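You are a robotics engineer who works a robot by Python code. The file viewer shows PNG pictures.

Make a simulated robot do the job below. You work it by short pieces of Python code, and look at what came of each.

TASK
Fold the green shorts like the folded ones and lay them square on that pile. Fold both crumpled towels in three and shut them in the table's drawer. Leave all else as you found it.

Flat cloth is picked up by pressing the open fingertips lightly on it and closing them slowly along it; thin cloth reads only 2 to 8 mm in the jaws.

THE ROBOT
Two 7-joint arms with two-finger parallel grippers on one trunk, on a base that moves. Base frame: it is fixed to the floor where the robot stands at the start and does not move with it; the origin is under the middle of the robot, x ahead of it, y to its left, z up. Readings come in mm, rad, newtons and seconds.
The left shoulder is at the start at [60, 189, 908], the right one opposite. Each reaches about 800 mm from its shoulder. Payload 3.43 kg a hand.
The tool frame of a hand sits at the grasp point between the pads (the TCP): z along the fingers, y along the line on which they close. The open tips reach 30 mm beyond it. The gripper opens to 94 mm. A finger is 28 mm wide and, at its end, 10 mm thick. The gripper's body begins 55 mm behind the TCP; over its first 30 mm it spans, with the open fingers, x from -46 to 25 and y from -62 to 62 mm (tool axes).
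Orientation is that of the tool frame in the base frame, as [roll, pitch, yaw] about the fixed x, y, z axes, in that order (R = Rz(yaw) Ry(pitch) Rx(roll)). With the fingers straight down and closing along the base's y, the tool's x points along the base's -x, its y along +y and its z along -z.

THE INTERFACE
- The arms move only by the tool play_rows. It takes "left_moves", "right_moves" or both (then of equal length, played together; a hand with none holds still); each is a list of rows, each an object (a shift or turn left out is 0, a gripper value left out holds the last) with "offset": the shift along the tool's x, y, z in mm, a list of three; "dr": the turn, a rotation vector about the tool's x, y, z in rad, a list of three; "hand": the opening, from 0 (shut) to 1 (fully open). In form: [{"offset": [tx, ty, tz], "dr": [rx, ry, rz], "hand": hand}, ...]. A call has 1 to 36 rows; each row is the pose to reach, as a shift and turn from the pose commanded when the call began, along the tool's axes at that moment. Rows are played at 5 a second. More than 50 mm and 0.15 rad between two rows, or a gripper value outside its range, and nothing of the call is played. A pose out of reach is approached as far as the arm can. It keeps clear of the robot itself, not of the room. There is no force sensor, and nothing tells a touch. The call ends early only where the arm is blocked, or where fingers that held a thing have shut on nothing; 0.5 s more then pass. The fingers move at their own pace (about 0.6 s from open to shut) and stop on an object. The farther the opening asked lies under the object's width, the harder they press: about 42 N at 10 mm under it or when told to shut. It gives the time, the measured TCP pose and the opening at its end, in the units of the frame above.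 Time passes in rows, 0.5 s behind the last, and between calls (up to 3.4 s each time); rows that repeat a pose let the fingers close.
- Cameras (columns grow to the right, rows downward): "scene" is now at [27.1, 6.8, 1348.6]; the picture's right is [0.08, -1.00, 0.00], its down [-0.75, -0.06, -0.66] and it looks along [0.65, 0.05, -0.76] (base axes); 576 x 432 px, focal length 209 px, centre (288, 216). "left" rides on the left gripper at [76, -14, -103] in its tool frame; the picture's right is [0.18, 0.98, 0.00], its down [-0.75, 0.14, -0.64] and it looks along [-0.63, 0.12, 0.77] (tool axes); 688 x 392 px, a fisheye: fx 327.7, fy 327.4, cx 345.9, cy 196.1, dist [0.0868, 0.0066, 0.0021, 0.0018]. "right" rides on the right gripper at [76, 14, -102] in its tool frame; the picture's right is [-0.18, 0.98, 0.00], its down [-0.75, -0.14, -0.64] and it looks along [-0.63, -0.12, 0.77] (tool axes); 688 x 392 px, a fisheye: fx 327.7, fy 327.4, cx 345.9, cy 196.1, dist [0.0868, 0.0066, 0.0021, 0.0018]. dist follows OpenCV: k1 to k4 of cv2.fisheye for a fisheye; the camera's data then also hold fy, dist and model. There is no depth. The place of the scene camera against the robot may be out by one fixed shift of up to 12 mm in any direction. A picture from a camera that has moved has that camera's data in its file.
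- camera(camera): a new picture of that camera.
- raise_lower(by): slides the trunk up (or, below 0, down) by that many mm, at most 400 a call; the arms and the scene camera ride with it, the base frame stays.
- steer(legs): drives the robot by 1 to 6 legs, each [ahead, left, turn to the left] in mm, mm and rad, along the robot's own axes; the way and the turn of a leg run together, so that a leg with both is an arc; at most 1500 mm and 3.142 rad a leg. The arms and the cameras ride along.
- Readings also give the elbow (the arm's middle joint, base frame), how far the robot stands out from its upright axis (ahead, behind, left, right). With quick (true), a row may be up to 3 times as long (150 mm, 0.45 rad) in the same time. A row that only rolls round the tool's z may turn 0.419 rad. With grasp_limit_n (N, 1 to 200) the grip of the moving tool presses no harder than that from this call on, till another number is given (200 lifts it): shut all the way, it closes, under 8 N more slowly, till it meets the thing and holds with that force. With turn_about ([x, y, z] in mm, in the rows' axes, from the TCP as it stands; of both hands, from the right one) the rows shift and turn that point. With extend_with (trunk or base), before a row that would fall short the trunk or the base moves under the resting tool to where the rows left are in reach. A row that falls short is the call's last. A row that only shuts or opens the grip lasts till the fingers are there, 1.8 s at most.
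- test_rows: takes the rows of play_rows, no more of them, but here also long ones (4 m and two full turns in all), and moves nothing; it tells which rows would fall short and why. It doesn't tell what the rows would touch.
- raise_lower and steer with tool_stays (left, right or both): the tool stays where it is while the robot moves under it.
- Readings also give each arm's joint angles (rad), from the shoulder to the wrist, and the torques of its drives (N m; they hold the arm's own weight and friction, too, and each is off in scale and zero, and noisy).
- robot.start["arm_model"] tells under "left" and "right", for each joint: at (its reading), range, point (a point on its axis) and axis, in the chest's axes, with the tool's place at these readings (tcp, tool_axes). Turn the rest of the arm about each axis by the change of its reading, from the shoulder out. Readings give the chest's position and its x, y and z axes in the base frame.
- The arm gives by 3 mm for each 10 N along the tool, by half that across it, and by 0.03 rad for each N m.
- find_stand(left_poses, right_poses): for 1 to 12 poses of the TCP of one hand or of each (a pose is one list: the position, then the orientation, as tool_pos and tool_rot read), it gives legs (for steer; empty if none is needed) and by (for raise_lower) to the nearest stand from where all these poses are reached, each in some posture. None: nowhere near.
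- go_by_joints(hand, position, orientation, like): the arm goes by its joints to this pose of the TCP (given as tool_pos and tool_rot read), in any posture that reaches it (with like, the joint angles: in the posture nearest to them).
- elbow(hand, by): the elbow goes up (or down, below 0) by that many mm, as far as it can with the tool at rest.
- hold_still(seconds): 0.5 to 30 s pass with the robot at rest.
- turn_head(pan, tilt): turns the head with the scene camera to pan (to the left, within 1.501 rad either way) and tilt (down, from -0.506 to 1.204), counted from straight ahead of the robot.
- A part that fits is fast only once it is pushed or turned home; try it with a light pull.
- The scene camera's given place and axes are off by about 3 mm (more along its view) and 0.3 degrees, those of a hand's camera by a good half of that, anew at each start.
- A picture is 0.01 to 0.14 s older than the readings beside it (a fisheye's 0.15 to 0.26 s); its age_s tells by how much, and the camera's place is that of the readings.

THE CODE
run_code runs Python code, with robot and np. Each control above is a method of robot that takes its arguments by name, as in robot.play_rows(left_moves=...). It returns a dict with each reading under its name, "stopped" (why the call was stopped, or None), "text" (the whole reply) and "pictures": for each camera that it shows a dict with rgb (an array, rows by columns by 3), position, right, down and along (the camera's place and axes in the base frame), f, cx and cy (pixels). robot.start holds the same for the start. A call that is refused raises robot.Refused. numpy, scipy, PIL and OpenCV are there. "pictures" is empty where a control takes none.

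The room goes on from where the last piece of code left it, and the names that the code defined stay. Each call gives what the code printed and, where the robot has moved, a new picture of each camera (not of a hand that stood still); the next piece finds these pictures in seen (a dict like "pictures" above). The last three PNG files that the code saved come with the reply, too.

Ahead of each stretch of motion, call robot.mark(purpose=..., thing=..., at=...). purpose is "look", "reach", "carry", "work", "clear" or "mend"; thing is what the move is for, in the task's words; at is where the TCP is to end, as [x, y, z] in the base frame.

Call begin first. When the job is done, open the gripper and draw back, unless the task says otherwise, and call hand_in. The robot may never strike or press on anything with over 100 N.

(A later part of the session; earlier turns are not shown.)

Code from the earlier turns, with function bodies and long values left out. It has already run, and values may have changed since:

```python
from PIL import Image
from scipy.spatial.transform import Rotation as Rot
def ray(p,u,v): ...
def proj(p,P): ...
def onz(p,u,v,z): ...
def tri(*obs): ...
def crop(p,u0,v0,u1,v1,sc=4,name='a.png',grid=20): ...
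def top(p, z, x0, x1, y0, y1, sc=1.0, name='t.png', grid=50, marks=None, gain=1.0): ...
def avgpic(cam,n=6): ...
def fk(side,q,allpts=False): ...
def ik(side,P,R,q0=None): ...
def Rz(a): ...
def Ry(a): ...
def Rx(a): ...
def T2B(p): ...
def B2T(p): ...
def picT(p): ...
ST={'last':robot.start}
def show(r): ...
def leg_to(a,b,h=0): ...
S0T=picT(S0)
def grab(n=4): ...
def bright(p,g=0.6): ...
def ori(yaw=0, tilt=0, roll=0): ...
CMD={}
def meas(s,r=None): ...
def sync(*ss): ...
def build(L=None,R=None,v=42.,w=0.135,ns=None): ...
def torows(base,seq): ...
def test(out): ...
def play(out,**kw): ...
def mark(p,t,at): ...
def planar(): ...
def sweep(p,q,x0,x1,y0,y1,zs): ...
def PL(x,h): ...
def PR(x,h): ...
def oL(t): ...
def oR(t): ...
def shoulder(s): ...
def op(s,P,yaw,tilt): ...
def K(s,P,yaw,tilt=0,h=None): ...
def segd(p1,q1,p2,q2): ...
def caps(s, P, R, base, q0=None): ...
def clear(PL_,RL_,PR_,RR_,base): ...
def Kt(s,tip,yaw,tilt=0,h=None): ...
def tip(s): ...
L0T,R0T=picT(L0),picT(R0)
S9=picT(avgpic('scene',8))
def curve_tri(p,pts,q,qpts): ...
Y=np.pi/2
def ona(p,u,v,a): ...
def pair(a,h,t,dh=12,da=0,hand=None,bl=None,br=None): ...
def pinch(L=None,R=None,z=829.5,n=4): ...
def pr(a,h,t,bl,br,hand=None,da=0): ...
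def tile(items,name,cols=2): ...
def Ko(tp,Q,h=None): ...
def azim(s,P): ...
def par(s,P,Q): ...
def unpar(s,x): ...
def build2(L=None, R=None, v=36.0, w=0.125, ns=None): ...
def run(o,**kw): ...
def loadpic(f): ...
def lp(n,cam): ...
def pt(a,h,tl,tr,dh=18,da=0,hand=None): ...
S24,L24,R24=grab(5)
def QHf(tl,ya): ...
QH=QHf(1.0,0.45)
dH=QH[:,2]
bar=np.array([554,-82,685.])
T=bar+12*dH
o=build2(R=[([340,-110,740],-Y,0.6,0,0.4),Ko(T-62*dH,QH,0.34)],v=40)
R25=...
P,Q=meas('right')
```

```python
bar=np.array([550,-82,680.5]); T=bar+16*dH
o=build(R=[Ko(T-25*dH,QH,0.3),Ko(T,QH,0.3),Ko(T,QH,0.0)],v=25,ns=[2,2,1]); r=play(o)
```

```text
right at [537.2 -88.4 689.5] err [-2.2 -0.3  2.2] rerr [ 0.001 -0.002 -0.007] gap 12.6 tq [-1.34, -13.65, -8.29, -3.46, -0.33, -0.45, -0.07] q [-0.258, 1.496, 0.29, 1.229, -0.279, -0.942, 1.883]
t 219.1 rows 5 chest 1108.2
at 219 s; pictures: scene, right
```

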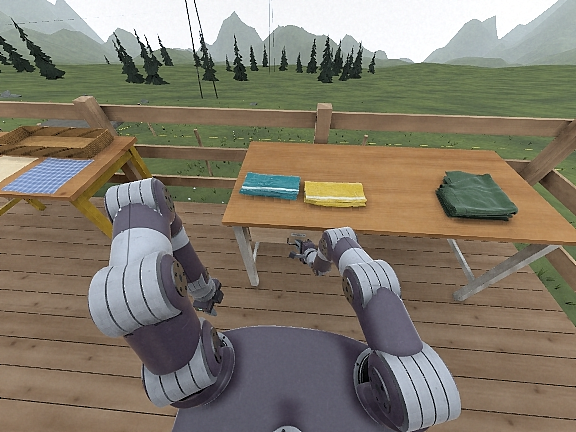

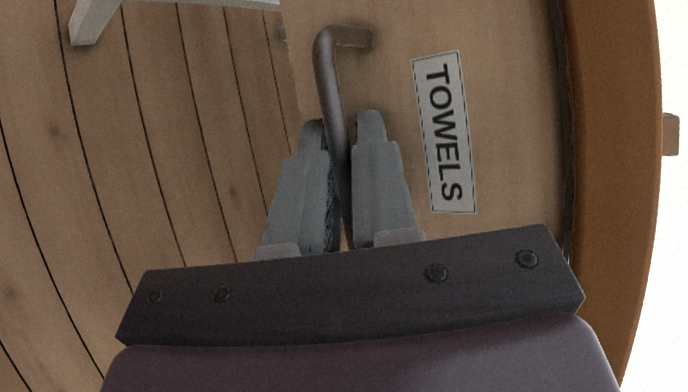

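```python
mark('work','drawer',[250,-88,689])
P,Q=CMD['right']; P=P+[-1,0,1.5]
o=build(R=[(P-[20,0,0],),(P-[190,0,0],)],v=24,ns=[2,0]); r=play(o)
S26,L26,R26=grab(4)
crop(bright(S26,0.7),220,200,380,320,8,'a.png',10)
```

```text
right at [354.  -89.2 693.3] err [ 5.6 -1.1  4.5] rerr [-0.015 -0.021 -0.01 ] gap 8.8 tq [-5.3, -3.25, 1.07, 3.73, -2.53, 2.61, 0.69] q [-0.503, 1.377, 0.565, 1.665, 0.002, -1.541, 1.819]
t 221.5 rows 10 chest 1107.5
at 221 s; pictures: scene, right, a.png
```

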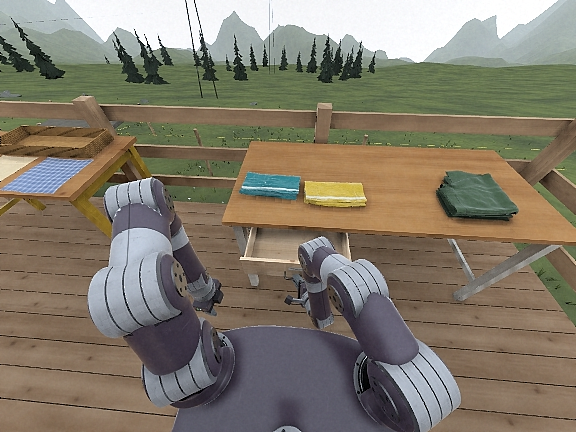

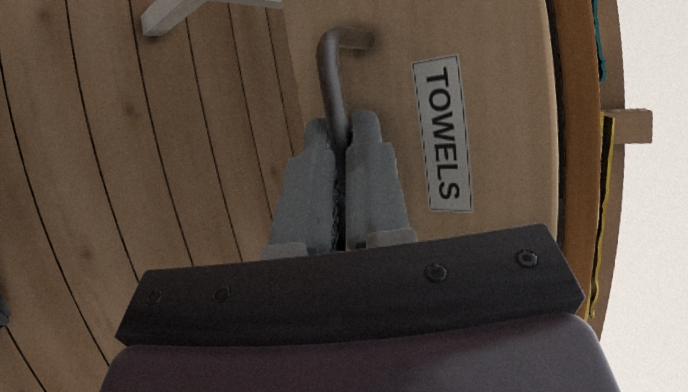

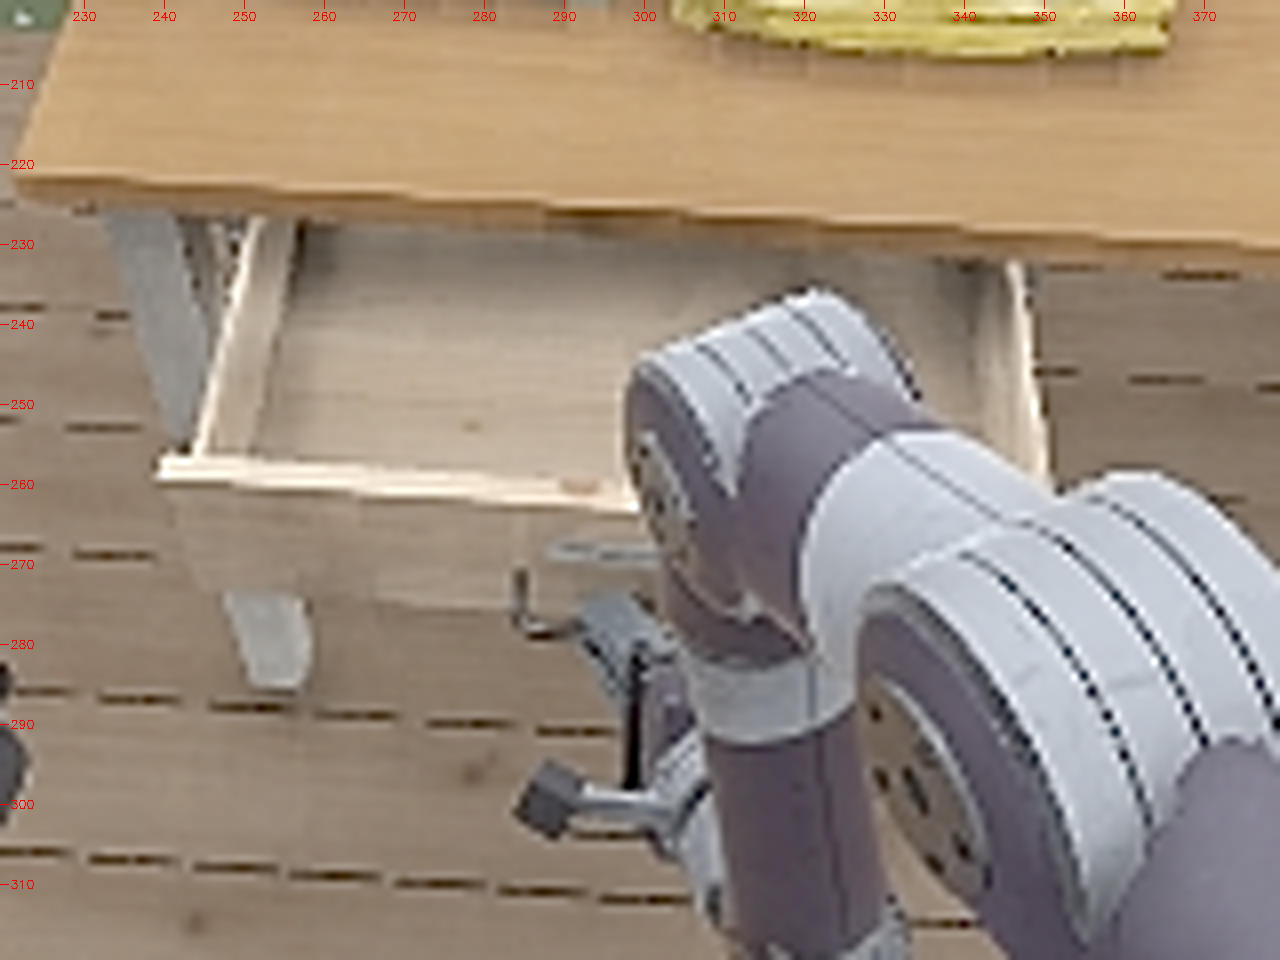

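```python
S,L,R=grab(6)
crop(S,130,120,450,432,3,'a.png')
Image.fromarray(R['rgb']).resize((1376,784)).save('b.png')
Image.fromarray(L['rgb']).resize((1376,784)).save('c.png')
```

```text
at 221 s; pictures: a.png, b.png, c.png
```

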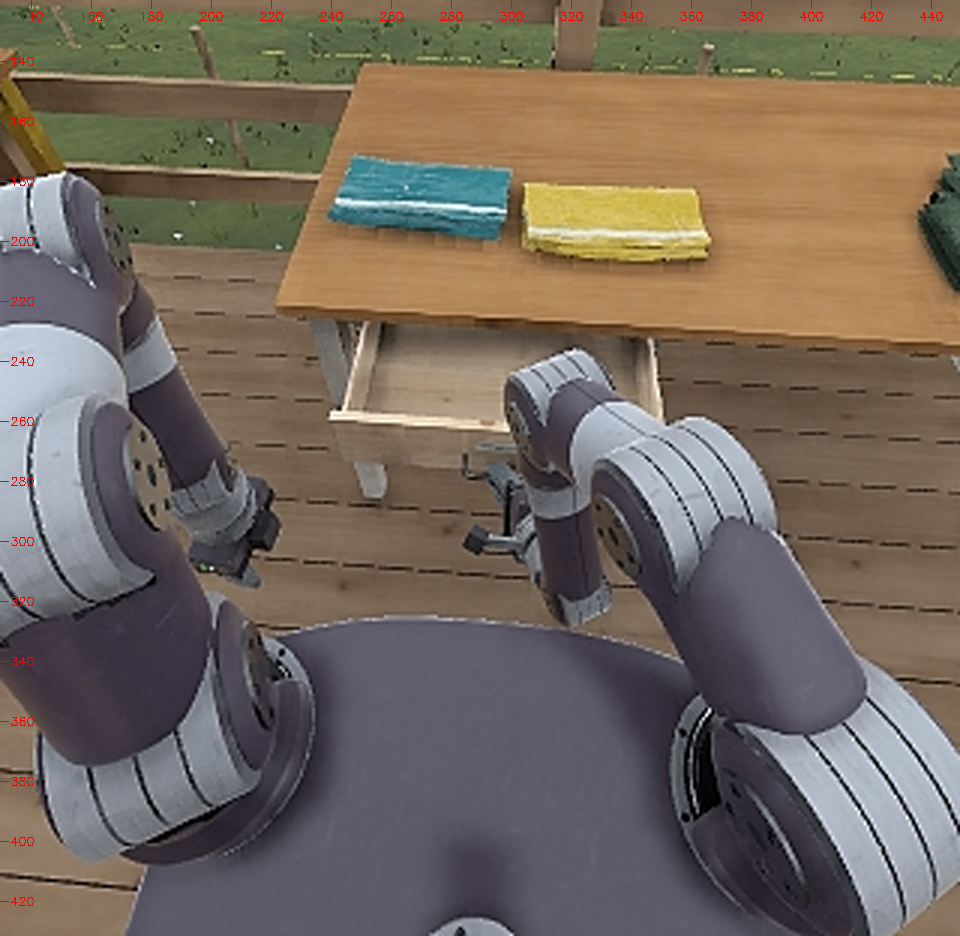

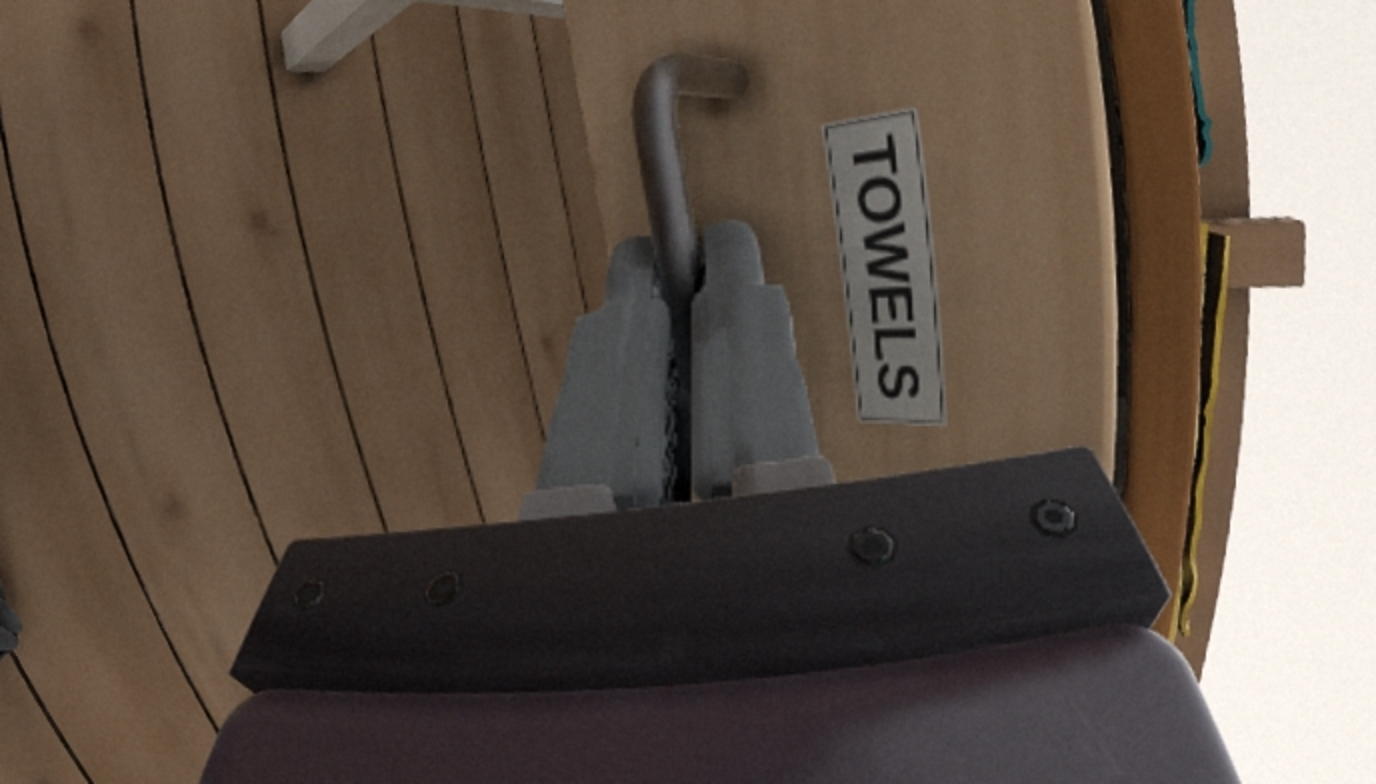

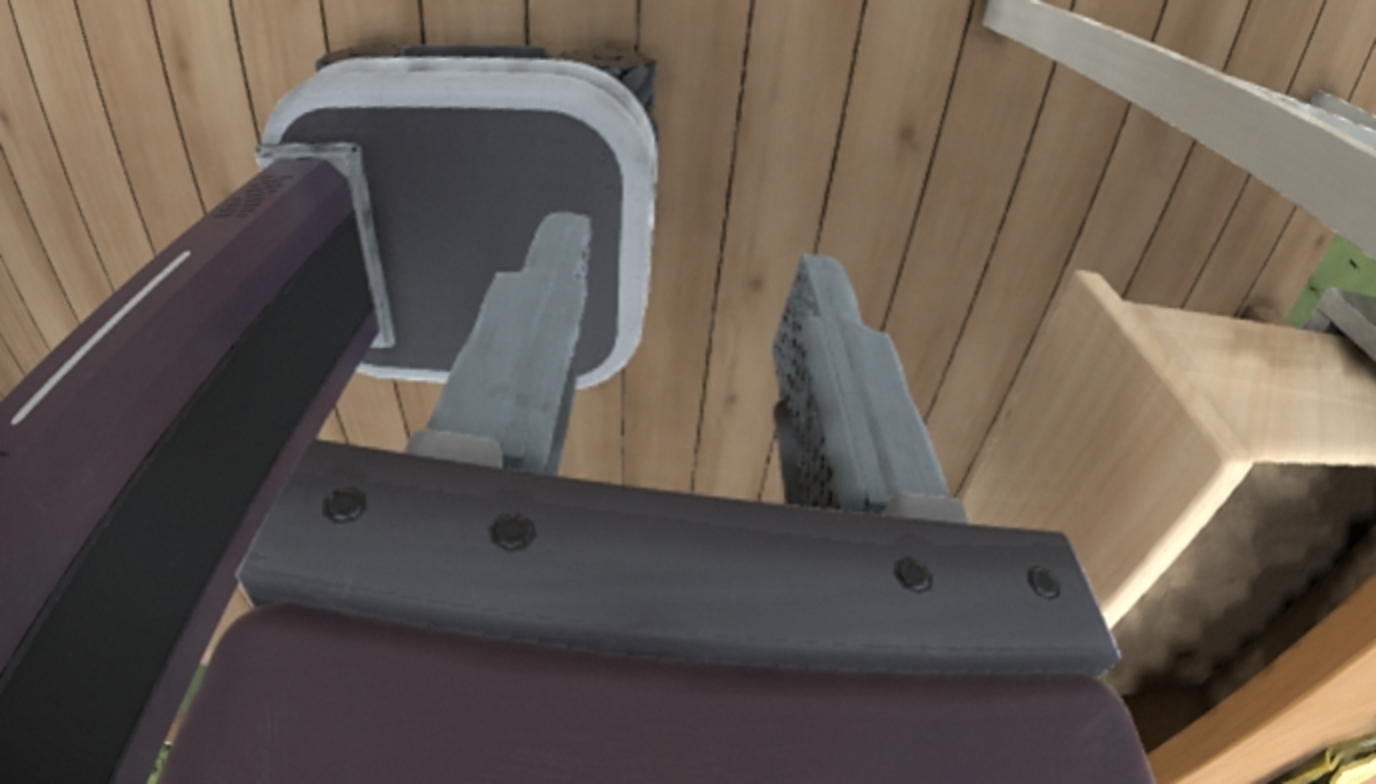

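```python
P0,Q0=CMD['right']; Pm,_=meas('right')
mark('work','drawer',[P0[0]-10,P0[1],P0[2]+1])
o=build(R=[([P0[0]-10,P0[1],P0[2]+1],)],ns=[2])
r=play(o)
print('moved',(meas('right')[0]-Pm).round(1))
```

```text
right at [344.4 -89.5 693.4] err [ 6.  -1.4  3.6] rerr [-0.013 -0.019 -0.008] gap 8.8 tq [-5.97, -4.21, 0.36, 3.08, -4.15, 2.07, 0.53] q [-0.524, 1.374, 0.581, 1.679, 0.017, -1.566, 1.829]
t 222.2 rows 2 chest 1107.2
moved [-9.6 -0.3  0.1]
at 222 s; pictures: scene, right
```

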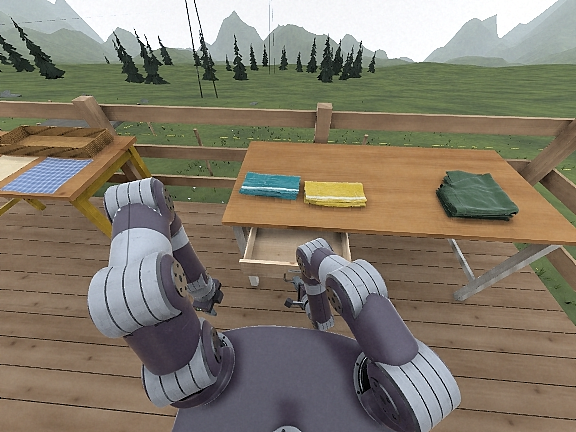

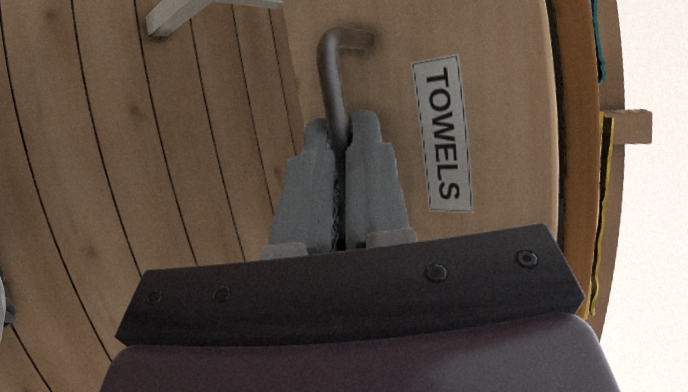

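```python
P0,Q0=CMD['right']; Pm,_=meas('right')
Pe=[P0[0]-92,P0[1]-1,P0[2]+1.5]
mark('work','drawer',Pe)
o=build(R=[(Pe,)],ns=[11])
r=run(o,grasp_limit_n=30)
print('moved',(meas('right')[0]-Pm).round(1))
```

```text
rows 11 every row is in reach
right at [250.5 -90.2 693.8] err [ 4.1 -1.1  2.5] rerr [-0.016 -0.016 -0.009] gap 8.8 tq [-4.81, -4.76, -0.39, 1.67, -3.99, 1.09, 0.56] q [-0.915, 1.41, 0.724, 1.728, 0.365, -1.742, 2.091]
t 224.9 rows 11 chest 1107.3
moved [-93.9  -0.7   0.4]
at 225 s; pictures: scene, right
```

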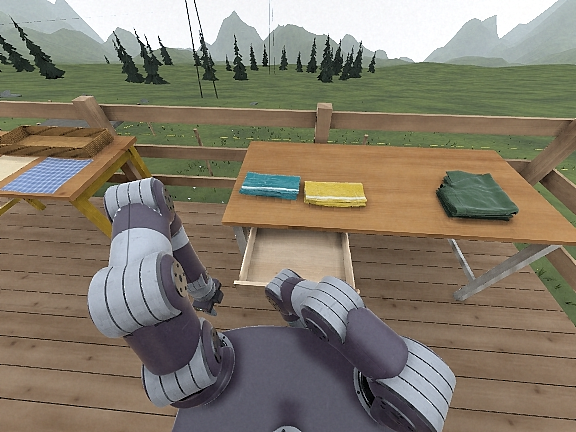

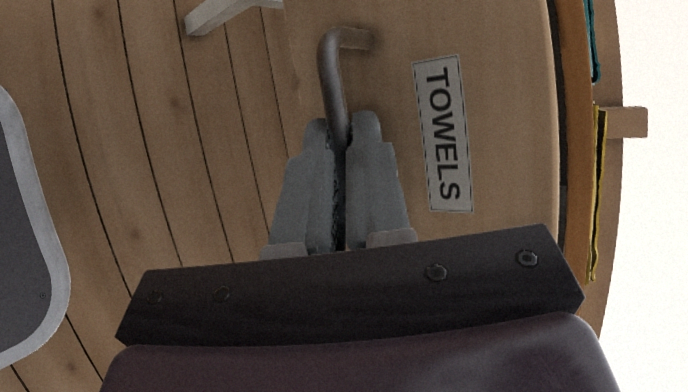

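```python
S,L,R=grab(8)
crop(S,220,215,380,305,8,'a.png',10)
top(S,765,250,650,-400,250,1.8,'b.png')
Image.fromarray(L['rgb']).resize((1376,784)).save('c.png')
print(S['position'])
print(ST['last']['text'])
```

```text
[ -13.19374767  -75.86227668 1548.6       ]
time_s: 224.9
left_tool_pos: [175.0, 236.7, 788.7]
left_tool_rot: [3.14, -0.002, 1.653]
left_finger_gap: 47.2
left_joint angles: [0.476, 0.435, 0.827, 2.059, -0.002, -0.183, -2.129]
left_joint torques: [-1.27, -9.31, -6.4, 0.55, 0.28, 0.07, 0.09]
left_elbow: [184.1, 244.9, 1267.1]
right_tool_pos: [262.0, -47.3, 693.8]
right_tool_rot: [2.086, -0.216, 2.117]
right_finger_gap: 8.8
right_joint angles: [-0.915, 1.41, 0.724, 1.728, 0.365, -1.742, 2.091]
right_joint torques: [-4.81, -4.76, -0.39, 1.67, -3.99, 1.09, 0.56]
right_elbow: [191.9, -24.9, 1018.9]
right joints allow a turn about the tool's z of: [0.873, -5.061]
trunk travel left (down, up): [-680.0, 310.0]
robot x, y, heading: [-27.0, -87.1, 0.165]
stands out: [340.0, 250.0, 390.0, 280.0]
chest position: [-25.1, -87.9, 1107.3]
chest axes: [[0.9865, 0.164, -0.0016], [-0.164, 0.9865, -0.0002], [0.0016, 0.0004, 1.0]]
head pan, tilt: [0.077, 0.855]
at 225 s; pictures: a.png, b.png, c.png
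```

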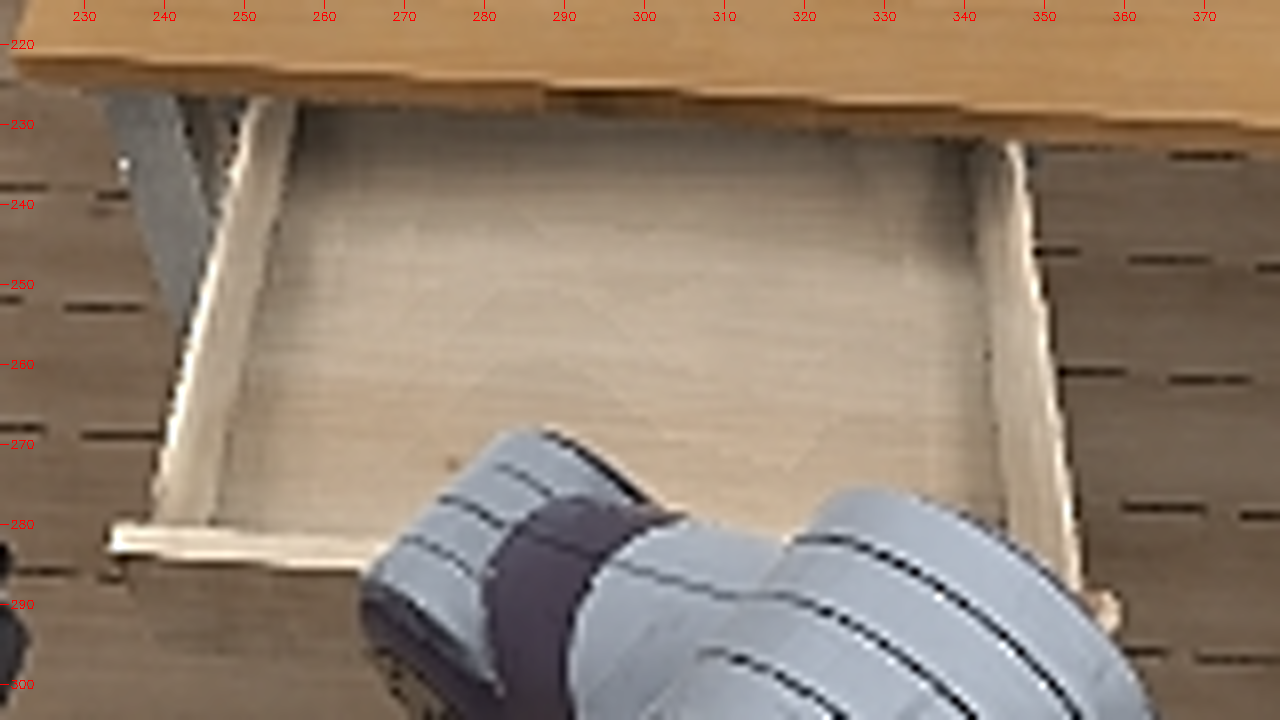

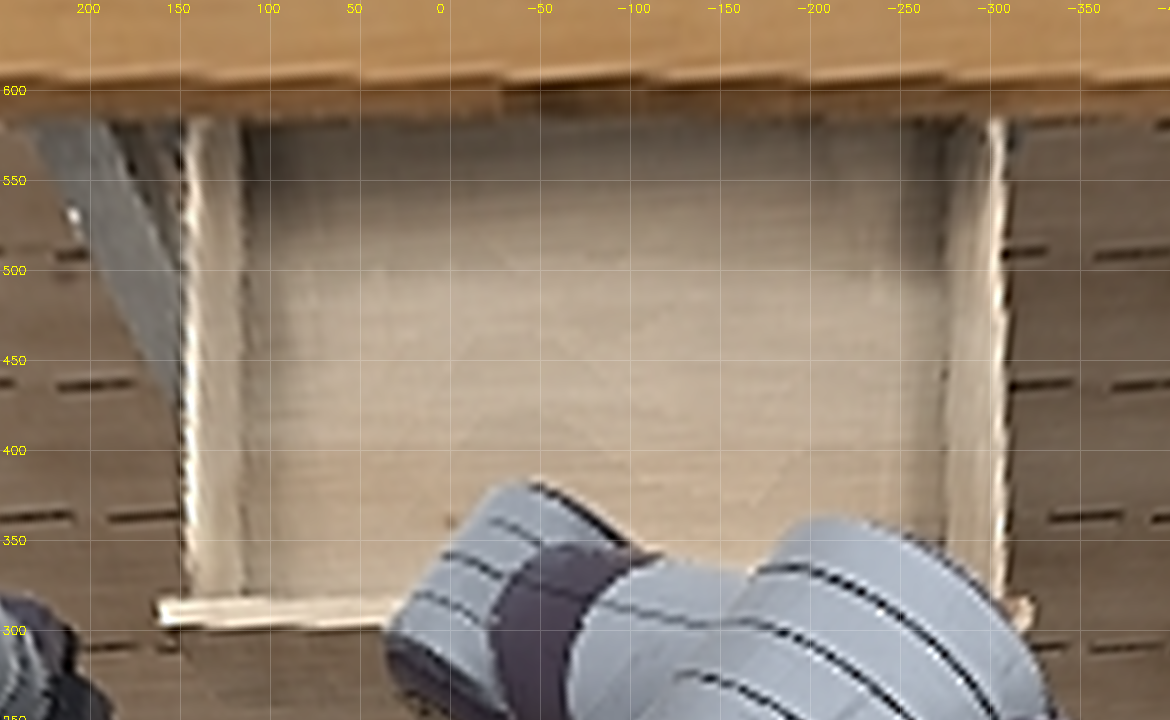

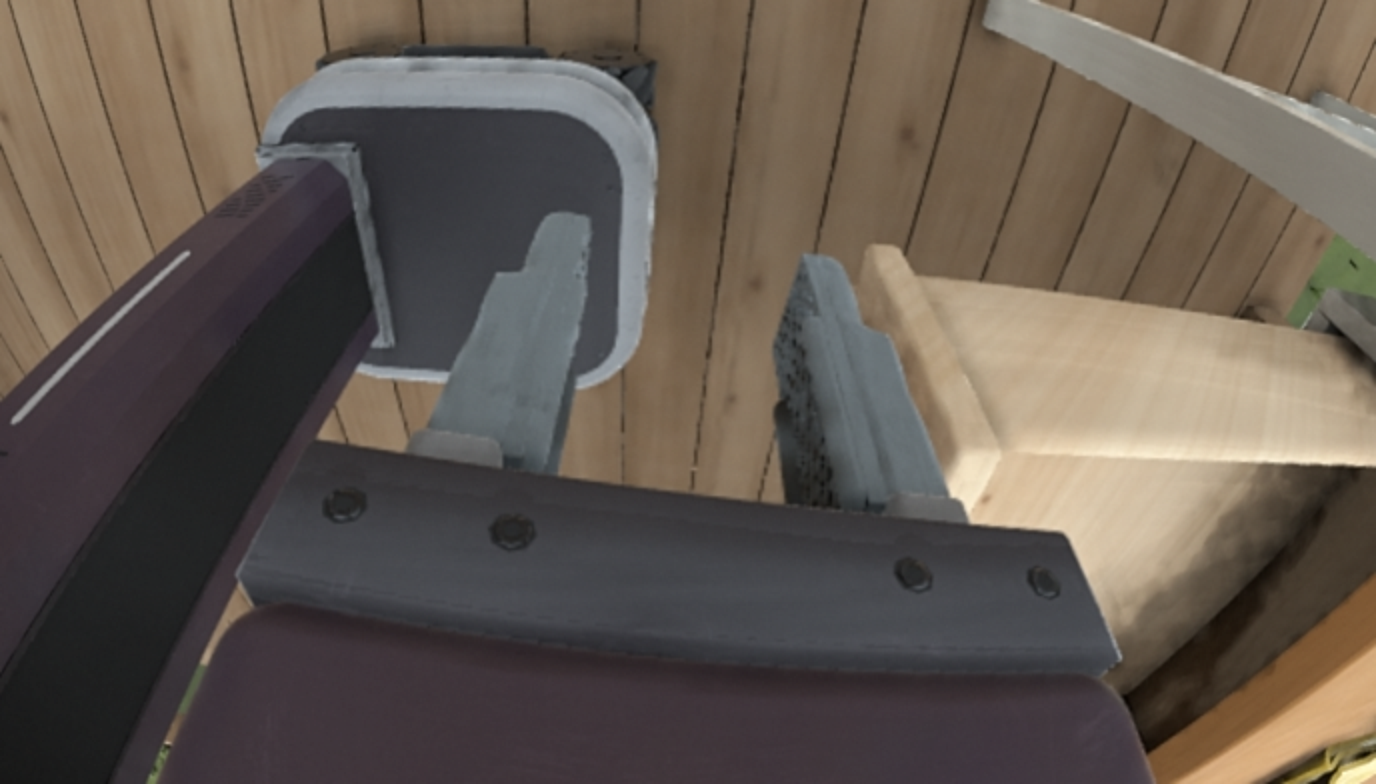

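```python
crop(L,410,100,688,392,4,'a.png',20)
Lb=dict(L); Lb['rgb']=np.clip(255*(L['rgb']/255.)**0.55,0,255).astype(np.uint8)
crop(Lb,520,200,688,392,6,'b.png',20)
print(L['position'])
def onb(p,u,v,b):
    o,d=ray(p,u,v); return o+d*(b-o[1])/d[1]
for (u,v) in [(500,226),(560,228),(640,231),(680,232)]: print('top edge',onb(L,u,v,150).round(0))
for (u,v) in [(462,139),(560,152),(650,167)]: print('bottom edge',onb(L,u,v,150).round(0))
for (u,v) in [(562,346),(600,300),(660,240)]: print('line',onz(L,u,v,645).round(0))
```

```text
[203.34074386 281.61761644 891.1       ]
top edge [316. 150. 751.]
top edge [366. 150. 750.]
top edge [454. 150. 749.]
top edge [514. 150. 748.]
bottom edge [322. 150. 640.]
bottom edge [433. 150. 639.]
bottom edge [577. 150. 637.]
line [ 729. -296.  645.]
line [ 692. -116.  645.]
line [701.  38. 645.]
at 225 s; pictures: a.png, b.png
```

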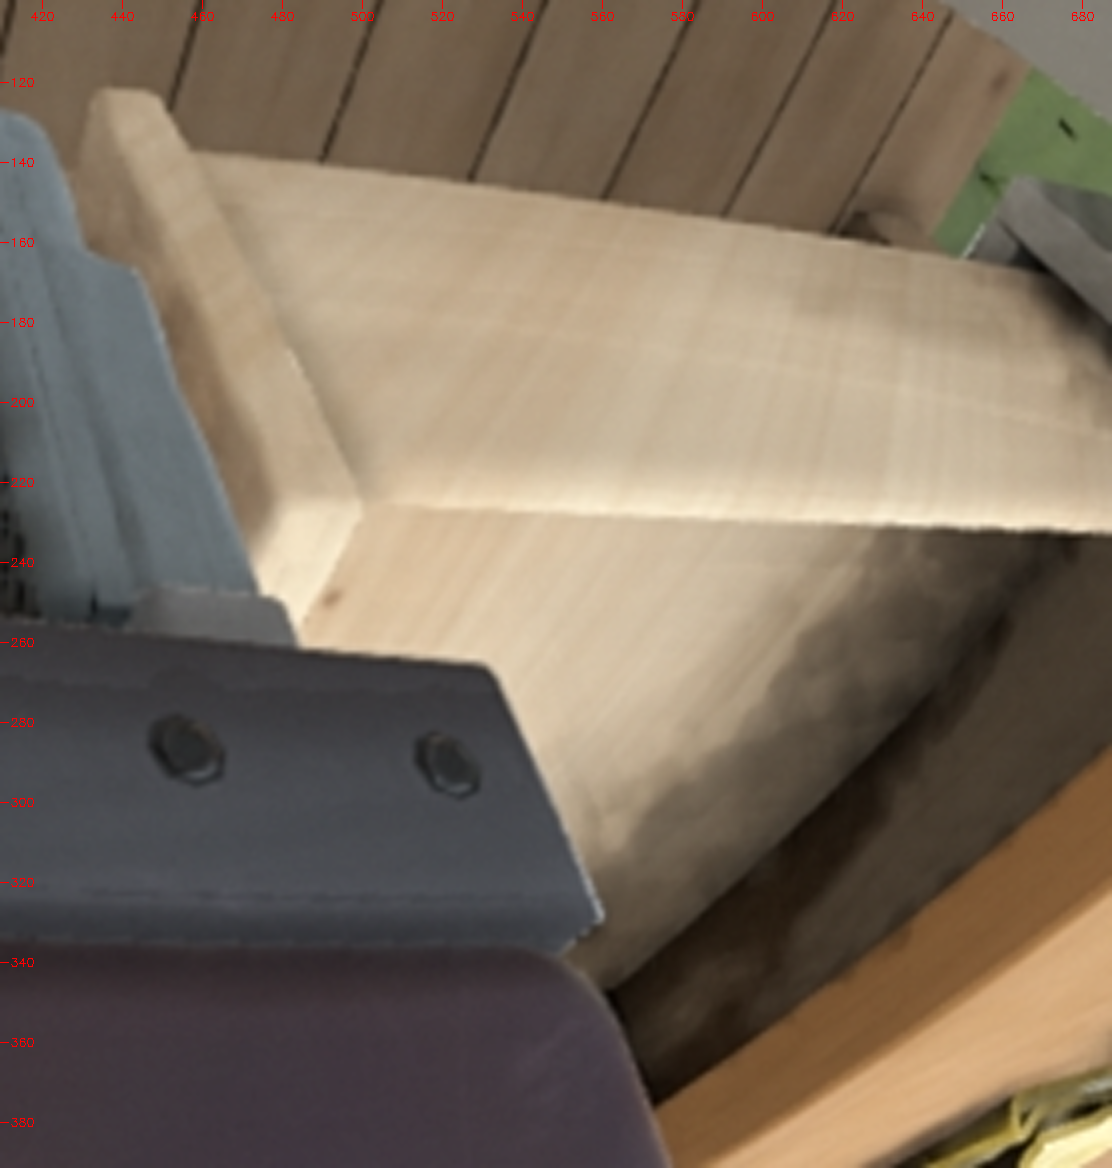

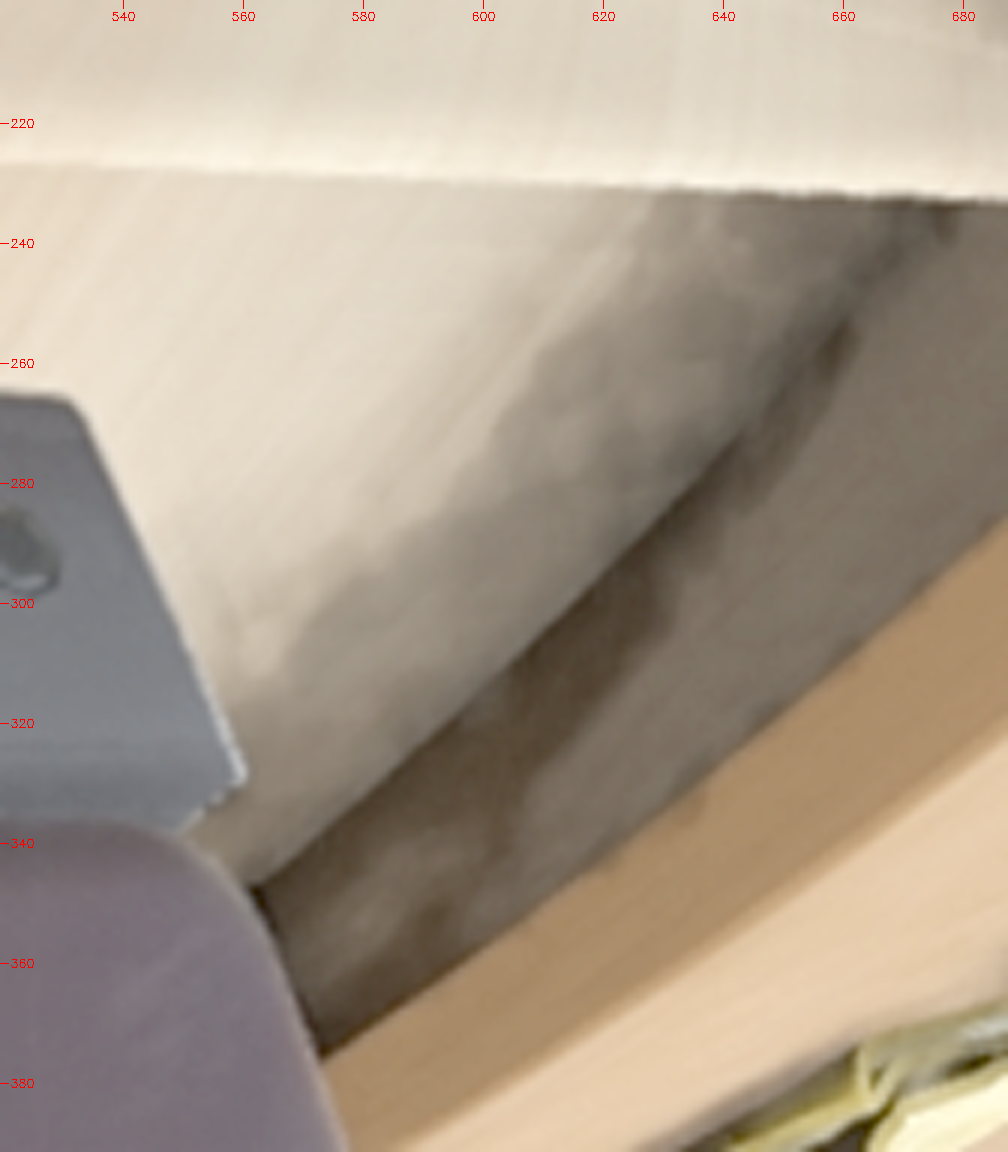

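```python
poses={'ypinch':([712,-122,832],[712,-370,832]),'tpinch':([760,217,832],[742,-40,832]),'hang':([550,30,1000],[550,-220,1000]),'touch':([550,30,840],[550,-220,840]),'end':([392,30,684],[392,-220,684])}
for ba in(150,180,200):
  for cz in(1108,1160):
    print('base',ba,cz)
    for k,(pl,pr) in poses.items():
        out=[]
        for tl in(0,0.12,0.25):
            Q=ori(-Y,tl)
            c=clear(pl,Q,pr,Q,(ba,-84,0,cz)); out.append((c[0],c[1],c[2]))
        print('  ',k,out)
```

```text
base 150 1108
   ypinch [(102, np.float64(0.0), np.float64(0.0)), (102, np.float64(0.0), np.float64(0.0)), (102, np.float64(0.0), np.float64(0.0))]
   tpinch [(117, np.float64(3.6), np.float64(12.9)), (112, np.float64(0.0), np.float64(0.0)), (112, np.float64(0.0), np.float64(0.0))]
   hang [(104, np.float64(0.0), np.float64(0.0)), (104, np.float64(0.0), np.float64(0.0)), (104, np.float64(0.0), np.float64(0.0))]
   touch [(104, np.float64(0.0), np.float64(0.0)), (104, np.float64(0.0), np.float64(0.0)), (104, np.float64(0.0), np.float64(0.0))]
   end [(83, np.float64(0.0), np.float64(0.0)), (66, np.float64(0.0), np.float64(0.0)), (43, np.float64(0.0), np.float64(0.0))]
base 150 1160
   ypinch [(102, np.float64(0.0), np.float64(0.0)), (102, np.float64(0.0), np.float64(0.0)), (102, np.float64(0.0), np.float64(0.0))]
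   tpinch [(117, np.float64(1.1), np.float64(11.1)), (112, np.float64(0.0), np.float64(0.0)), (112, np.float64(0.0), np.float64(0.0))]
   hang [(104, np.float64(0.0), np.float64(0.0)), (104, np.float64(0.0), np.float64(0.0)), (104, np.float64(0.0), np.float64(0.0))]
   touch [(104, np.float64(0.0), np.float64(0.0)), (104, np.float64(0.0), np.float64(0.0)), (104, np.float64(0.0), np.float64(0.0))]
   end [(79, np.float64(0.0), np.float64(0.0)), (62, np.float64(0.0), np.float64(0.0)), (38, np.float64(0.0), np.float64(0.0))]
base 180 1108
   ypinch [(102, np.float64(0.0), np.float64(0.0)), (102, np.float64(0.0), np.float64(0.0)), (102, np.float64(0.0), np.float64(0.0))]
   tpinch [(112, np.float64(0.0), np.float64(0.0)), (112, np.float64(0.0), np.float64(0.0)), (112, np.float64(0.0), np.float64(0.0))]
   hang [(104, np.float64(0.0), np.float64(0.0)), (104, np.float64(0.0), np.float64(0.0)), (104, np.float64(0.0), np.float64(0.0))]
   touch [(104, np.float64(0.0), np.float64(0.0)), (104, np.float64(0.0), np.float64(0.0)), (104, np.float64(0.0), np.float64(0.0))]
   end [(58, np.float64(0.0), np.float64(0.0)), (36, np.float64(0.0), np.float64(0.0)), (7, np.float64(0.0), np.float64(0.0))]
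base 180 1160
   ypinch [(102, np.float64(0.0), np.float64(0.0)), (102, np.float64(0.0), np.float64(0.0)), (102, np.float64(0.0), np.float64(0.0))]
   tpinch [(112, np.float64(0.0), np.float64(0.0)), (112, np.float64(0.0), np.float64(0.0)), (112, np.float64(0.0), np.float64(0.0))]
   hang [(104, np.float64(0.0), np.float64(0.0)), (104, np.float64(0.0), np.float64(0.0)), (104, np.float64(0.0), np.float64(0.0))]
   touch [(104, np.float64(0.0), np.float64(0.0)), (104, np.float64(0.0), np.float64(0.0)), (104, np.float64(0.0), np.float64(0.0))]
   end [(54, np.float64(0.0), np.float64(0.0)), (32, np.float64(0.0), np.float64(0.0)), (1, np.float64(0.0), np.float64(0.0))]
base 200 1108
   ypinch [(102, np.float64(0.0), np.float64(0.0)), (102, np.float64(0.0), np.float64(0.0)), (102, np.float64(0.0), np.float64(0.0))]
   tpinch [(112, np.float64(0.0), np.float64(0.0)), (112, np.float64(0.0), np.float64(0.0)), (112, np.float64(0.0), np.float64(0.0))]
   hang [(104, np.float64(0.0), np.float64(0.0)), (104, np.float64(0.0), np.float64(0.0)), (104, np.float64(0.0), np.float64(0.0))]
   touch [(104, np.float64(0.0), np.float64(0.0)), (104, np.float64(0.0), np.float64(0.0)), (104, np.float64(0.0), np.float64(0.0))]
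   end [(37, np.float64(0.0), np.float64(0.0)), (12, np.float64(0.0), np.float64(0.0)), (-22, np.float64(0.0), np.float64(0.0))]
base 200 1160
   ypinch [(102, np.float64(0.0), np.float64(0.0)), (102, np.float64(0.0), np.float64(0.0)), (102, np.float64(0.0), np.float64(0.0))]
   tpinch [(112, np.float64(0.0), np.float64(0.0)), (112, np.float64(0.0), np.float64(0.0)), (112, np.float64(0.0), np.float64(0.0))]
   hang [(104, np.float64(0.0), np.float64(0.0)), (104, np.float64(0.0), np.float64(0.0)), (104, np.float64(0.0), np.float64(0.0))]
   touch [(104, np.float64(0.0), np.float64(0.0)), (104, np.float64(0.0), np.float64(0.0)), (104, np.float64(0.0), np.float64(0.0))]
   end [(33, np.float64(0.0), np.float64(0.0)), (7, np.float64(0.0), np.float64(0.0)), (-29, np.float64(0.0), np.float64(0.0))]
at 225 s; pictures: none, as the robot has not moved
```

```python
QV=ori(-Y,0)
P0,Q0=CMD['right']; Pm,Qm=meas('right')
sh=175+41
Lk=[([212,205,800],None,0.5),([230,195,850],None,0.5),([330,120,895],ori(-Y,0.1),0.55),([712-sh-20,-122,890],QV,0.58)]
Rk=[(Pm,Q0,0.33),(Pm-42*Q0[:,2]+np.array([0,0,8]),Q0,0.36),([255,-215,835],ori(-Y+0.1,0.35),0.5),([712-sh-20,-370,890],QV,0.58)]
o=build(L=Lk,R=Rk,ns=[2,2,5,6])
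t=test(o)
for (Pl,Ql,_),(Pr,Qr,_) in zip(o['left'],o['right']):
    print((Pl+30*Ql[:,2]).round(0),(Pr+30*Qr[:,2]).round(0),clear(Pl,Ql,Pr,Qr,(-41,-81,0,1108)))
def S_(p): return [p[0]-sh,p[1]+3,p[2]]
ex=['ypinch','hang','touch','end']
Lk2=Lk+[(S_(poses[k][0]),QV) for k in ex]; Rk2=Rk+[(S_(poses[k][1]),QV) for k in ex]
t=test(build(L=Lk2,R=Rk2,ns=[2,2,5,6,1,1,1,1]))
```

```text
rows 18 right hand would fall short: row 4, 5, 6, 7, 8, 9, 10, 11, 12, 13, 14, 15, 16, 17, 18 (row 4: the arm would meet the robot's body; short by 26.0 mm and 0.0 rad; another posture of the arm reaches the last pose; with extend_with the robot looks for a place from which the rows are in reach)
[212. 205. 762.] [273. -76. 677.] (134, np.float64(0.0), np.float64(0.0), array([-0.  , -0.17]), array([ 0.31, -1.75]))
[212. 205. 770.] [273. -77. 679.] (135, np.float64(0.0), np.float64(0.0), array([-0.  , -0.15]), array([ 0.31, -1.75]))
[218. 202. 794.] [257. -84. 690.] (118, np.float64(0.0), np.float64(0.0), array([-0.01, -0.08]), array([ 0.38, -1.79]))
[230. 195. 820.] [241. -95. 708.] (102, np.float64(0.0), np.float64(0.0), array([-0.04, -0.01]), array([ 0.44, -1.84]))
[243. 187. 832.] [ 242. -111.  722.] (115, np.float64(0.0), np.float64(0.0), array([0.11, 0.06]), array([ 0.36, -1.76]))
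[259. 177. 843.] [ 244. -129.  740.] (145, np.float64(0.0), np.float64(0.0), array([0.11, 0.09]), array([ 0.26, -1.66]))
[277. 165. 852.] [ 248. -150.  760.] (161, np.float64(0.0), np.float64(0.0), array([0.1 , 0.13]), array([ 0.17, -1.51]))
[296. 152. 859.] [ 253. -171.  778.] (178, np.float64(0.0), np.float64(0.0), array([0.08, 0.16]), array([ 0.12, -1.3 ]))
[315. 137. 864.] [ 259. -194.  795.] (189, np.float64(0.0), np.float64(0.0), array([0.05, 0.19]), array([ 0.11, -1.03]))
[333. 120. 865.] [ 265. -215.  807.] (199, np.float64(0.0), np.float64(0.0), array([0.02, 0.21]), array([ 0.16, -0.74]))
[350. 101. 865.] [ 277. -234.  817.] (204, np.float64(0.0), np.float64(0.0), array([-0.01,  0.27]), array([ 0.11, -0.59]))
[367.  78. 865.] [ 293. -253.  826.] (197, np.float64(0.0), np.float64(0.0), array([-0.02,  0.33]), array([ 0.06, -0.42]))
[385.  52. 865.] [ 315. -272.  835.] (187, np.float64(0.0), np.float64(0.0), array([-0.02,  0.39]), array([ 0.02, -0.23]))
[403.  22. 864.] [ 340. -291.  843.] (174, np.float64(0.0), np.float64(0.0), array([-0.02,  0.47]), array([-0.16, -0.05]))
[421. -10. 864.] [ 370. -310.  850.] (159, np.float64(0.0), np.float64(0.0), array([-0.02,  0.55]), array([0.08, 0.14]))
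[439. -45. 863.] [ 403. -330.  855.] (143, np.float64(0.0), np.float64(0.0), array([-0.01,  0.64]), array([0.03, 0.32]))
[457. -83. 862.] [ 438. -350.  859.] (123, np.float64(0.0), np.float64(0.0), array([-0.01,  0.74]), array([0.01, 0.51]))
[ 476. -122.  860.] [ 476. -370.  860.] (102, np.float64(0.0), np.float64(0.0), array([0.  , 0.87]), array([-0. ,  0.7]))
rows 40 right hand would fall short: row 4, 5, 6, 7, 8, 9, 10, 11, 12, 13, 14, 15, 16, 17, 18, 19, 20, 21, 22, 23, 24, 25, 26, 27, 28, 29, 30, 31, 32 (row 4: the arm would meet the robot's body; short by 26.0 mm and 0.0 rad; another posture of the arm reaches the last pose; with extend_with the robot looks for a place from which the rows are in reach)
at 225 s; pictures: scene
```

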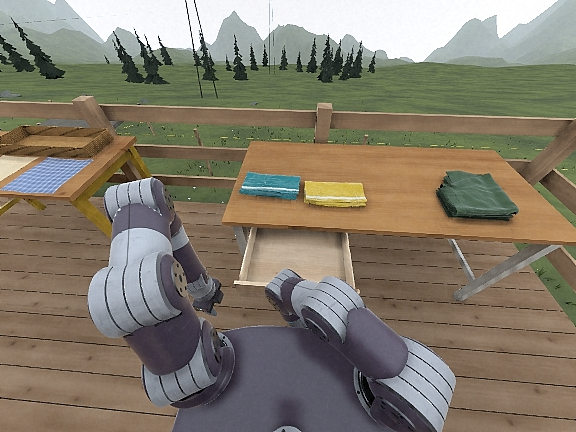

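```python
import itertools
tp0=Pm+30*Qm[:,2]; print(tp0)
def tst(keysR,ns):
    o=build(R=keysR,ns=ns); n=len(o['right']); idx=np.unique(np.linspace(0,n-1,min(n,36)).round().astype(int))
    r=robot.test_rows(right_moves=torows(CMD['right'],[o['right'][i] for i in idx])); return n,r['text'][:200]
for d,tl,ya in [((-24,0,2),1.0,0.45),((-24,-25,2),1.0,0.45),((-24,-10,2),0.85,0.45),((-24,-10,2),1.0,0.6),((-24,-25,2),0.85,0.6),((-24,-10,2),1.0,0.3),((-30,-25,2),0.8,0.45)]:
    print(d,tl,ya,tst([Ko(tp0+np.array(d),QHf(tl,ya))],[4]))
q=ST['last']['right_joint angles']; p,r_,pts=fk('right',np.array(q),True); print(np.array(pts).round(0),p.round(0))
```

```text
[273.57106461 -77.58605869 679.36211823]
(-24, 0, 2) 1.0 0.45 (4, "right hand would fall short: row 1, 2, 3, 4 (row 1: the arm would meet the robot's body; short by 3.0 mm and 0.0 rad; another posture of the arm reaches the last pose; with extend_with the robot looks")
(-24, -25, 2) 1.0 0.45 (4, 'every row is in reach')
(-24, -10, 2) 0.85 0.45 (4, 'every row is in reach')
(-24, -10, 2) 1.0 0.6 (4, 'every row is in reach')
(-24, -25, 2) 0.85 0.6 (4, 'every row is in reach')
(-24, -10, 2) 1.0 0.3 (4, "right hand would fall short: row 1, 2, 3, 4 (row 1: the arm would meet the robot's body; short by 5.0 mm and 0.035 rad; another posture of the arm reaches the last pose; with extend_with the robot loo")
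(-30, -25, 2) 0.8 0.45 (4, 'every row is in reach')
[[  59. -189. -100.]
 [  59. -189.    0.]
 [ 155.  -65.   26.]
 [ 225.   27.  -88.]
 [ 206.    2. -176.]
 [ 133.  -94. -314.]
 [ 186.  -64. -348.]] [ 290.   -7. -413.]
at 225 s; pictures: scene
```

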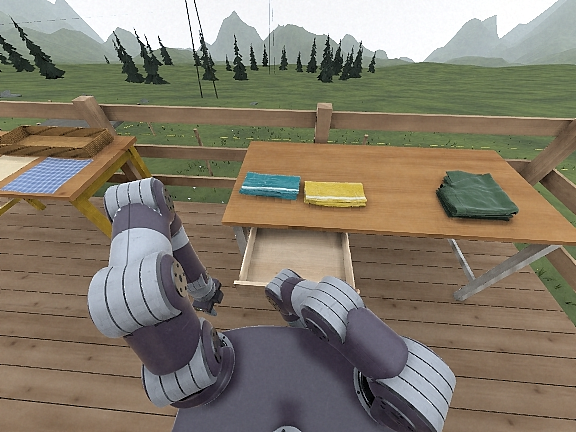

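```python
Lk=[([212,205,795],None,0.5),([222,200,835],None,0.5),([320,130,895],ori(-Y,0.05),0.55),([712-sh-10,-122,890],QV,0.58)]
Rk=[(Pm,Q0,0.32),Ko([246,-101,685],QHf(0.92,0.45),0.33),Ko([258,-215,800],ori(-Y+0.2,0.42),0.45),([712-sh-10,-370,890],QV,0.58)]
o=build(L=Lk,R=Rk,ns=[2,2,5,6])
t=test(o)
for (Pl,Ql,_),(Pr,Qr,_) in zip(o['left'],o['right']):
    print((Pl+30*Ql[:,2]).round(0),(Pr+30*Qr[:,2]).round(0),clear(Pl,Ql,Pr,Qr,(-41,-81,0,1108))[0])
Lk2=Lk+[(S_(poses[k][0]),QV) for k in ex]; Rk2=Rk+[(S_(poses[k][1]),QV) for k in ex]
t=test(build(L=Lk2,R=Rk2,ns=[2,2,5,6,1,1,1,1]))
```

```text
rows 17 left hand would fall short: row 7 (row 7: joint 4 at its end (1 is at the shoulder); short by 11.0 mm and 0.0 rad; another posture of the arm reaches the last pose; with extend_with the robot looks for a place from which the rows are in reach)
right hand would fall short: row 6, 7, 8, 9, 10, 11, 12, 13, 14, 15, 16, 17 (row 6: the arm would meet the robot's body; short by 34.0 mm and 0.14 rad; another posture of the arm reaches the last pose; with extend_with the robot looks for a place from which the rows are in reach)
[212. 205. 760.] [273. -76. 677.] 134
[212. 205. 765.] [273. -77. 679.] 135
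[215. 203. 783.] [260. -86. 681.] 133
[222. 200. 805.] [ 246. -101.  685.] 141
[234. 193. 821.] [ 246. -120.  697.] 156
[253. 182. 837.] [ 247. -142.  722.] 179
[275. 166. 851.] [ 250. -166.  753.] 188
[299. 149. 861.] [ 254. -191.  781.] 191
[321. 130. 865.] [ 258. -215.  800.] 192
[341. 109. 865.] [ 267. -235.  812.] 216
[362.  85. 865.] [ 283. -255.  823.] 213
[382.  58. 865.] [ 306. -274.  833.] 201
[402.  27. 864.] [ 333. -294.  842.] 186
[423.  -6. 864.] [ 366. -313.  849.] 168
[444. -42. 863.] [ 403. -332.  855.] 148
[465. -81. 862.] [ 443. -351.  859.] 126
[ 486. -122.  860.] [ 486. -370.  860.] 102
rows 40 left hand would fall short: row 6, 7, 8, 9, 10, 11, 12, 13, 14, 15, 16, 17, 18, 19, 20, 21, 22, 23, 24, 25, 26, 27, 28, 29, 30, 31, 32, 36 (row 6: joint 4 at its end (1 is at the shoulder); short by 10.0 mm and 0.0 rad; the last pose is in reach with the trunk moved by -350.0 mm; with extend_with the robot looks for a place from which the rows are in reach)
right hand would fall short: row 6, 7, 8, 9, 10, 11, 12, 13, 14, 15, 16, 17, 18, 19, 20, 21, 22, 23, 24, 25, 26, 27, 28, 29, 30, 31, 32 (row 6: the arm would meet the robot's body; short by 75.0 mm and 0.279 rad; another posture of the arm reaches the last pose; with extend_with the robot looks for a place from which the rows are in reach)
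at 225 s; pictures: scene
```

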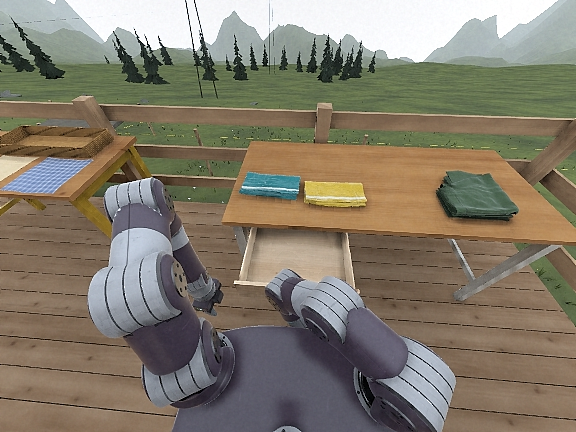

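```python
endR=([712-sh-10,-370,890],QV,0.58)
for k2,k3 in [(Ko([246,-150,700],QHf(0.65,0.45)),Ko([262,-290,795],ori(-Y+0.2,0.2))),
              (Ko([246,-140,695],QHf(0.6,0.3)),Ko([262,-260,795],ori(-Y+0.1,0.1))),
              (Ko([246,-190,700],QHf(0.75,0.45)),Ko([265,-330,795],ori(-Y+0.2,0.3))),
              (Ko([246,-160,700],QHf(0.7,0.6)),Ko([262,-280,795],ori(-Y+0.3,0.2,0.2))),
              ]:
    print(tst([(Pm,Q0,0.32),Ko([246,-101,685],QHf(0.92,0.45),0.33),k2,k3,endR],[1,2,2,4,5]))
def tstL(keys,ns):
    o=build(L=keys,ns=ns); n=len(o['left']); idx=np.unique(np.linspace(0,n-1,min(n,36)).round().astype(int))
    r=robot.test_rows(left_moves=torows(CMD['left'],[o['left'][i] for i in idx])); return n,r['text'][:260]
endL=([712-sh-10,-122,890],QV,0.58)
for k1,k2 in [(([228,200,825],None),([340,130,865],ori(-Y,0.05))),(([232,200,830],ori(-Y,0.05)),([350,120,870],ori(-Y,0.12)))]:
    print(tstL([k1,k2,endL],[4,5,6]))
    print(tstL([k1,k2,endL]+[(S_(poses[k][0]),QV) for k in ex],[2,3,4,1,1,1,1]))
```

```text
(17, "right hand would fall short: row 6, 7, 8, 9, 10, 11, 12, 13, 14, 15, 16, 17 (row 6: the arm would meet the robot's body; short by 17.0 mm and 0.07 rad; another posture of the arm reaches the last pose")
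(18, "right hand would fall short: row 6, 7, 8, 9, 10, 11, 12, 13, 14, 15, 16, 17, 18 (row 6: the arm would meet the robot's body; short by 7.0 mm and 0.052 rad; another posture of the arm reaches the last ")
(18, "right hand would fall short: row 7, 8, 9, 10, 11, 12, 13, 14, 15, 16, 17, 18 (row 7: the arm would meet the robot's body; short by 11.0 mm and 0.035 rad; another posture of the arm reaches the last po")
(17, 'right hand would fall short: row 14, 15, 16, 17 (row 14: joint 7 at its end (1 is at the shoulder); short by 27.0 mm and 0.035 rad; another posture of the arm reaches the last pose; with extend_with t')
(17, 'every row is in reach')
(36, 'left hand would fall short: row 36 (row 36: the arm would meet the other arm; short by 12.0 mm and 0.0 rad; the last pose is in reach with the trunk moved by -350.0 mm; with extend_with the robot looks for a place from which the rows are in reach)')
(16, "left hand would fall short: row 9, 10, 11 (row 9: the arm can't take that pose from this posture; short by 27.0 mm and 0.017 rad; another posture of the arm reaches the last pose; with extend_with the robot looks for a place from which the rows are in reach)")
(36, "left hand would fall short: row 6, 7, 8, 9, 36 (row 6: the arm can't take that pose from this posture; short by 26.0 mm and 0.017 rad; the last pose is in reach with the trunk moved by -350.0 mm; with extend_with the robot looks for a place from which the rows")
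at 225 s; pictures: scene
```

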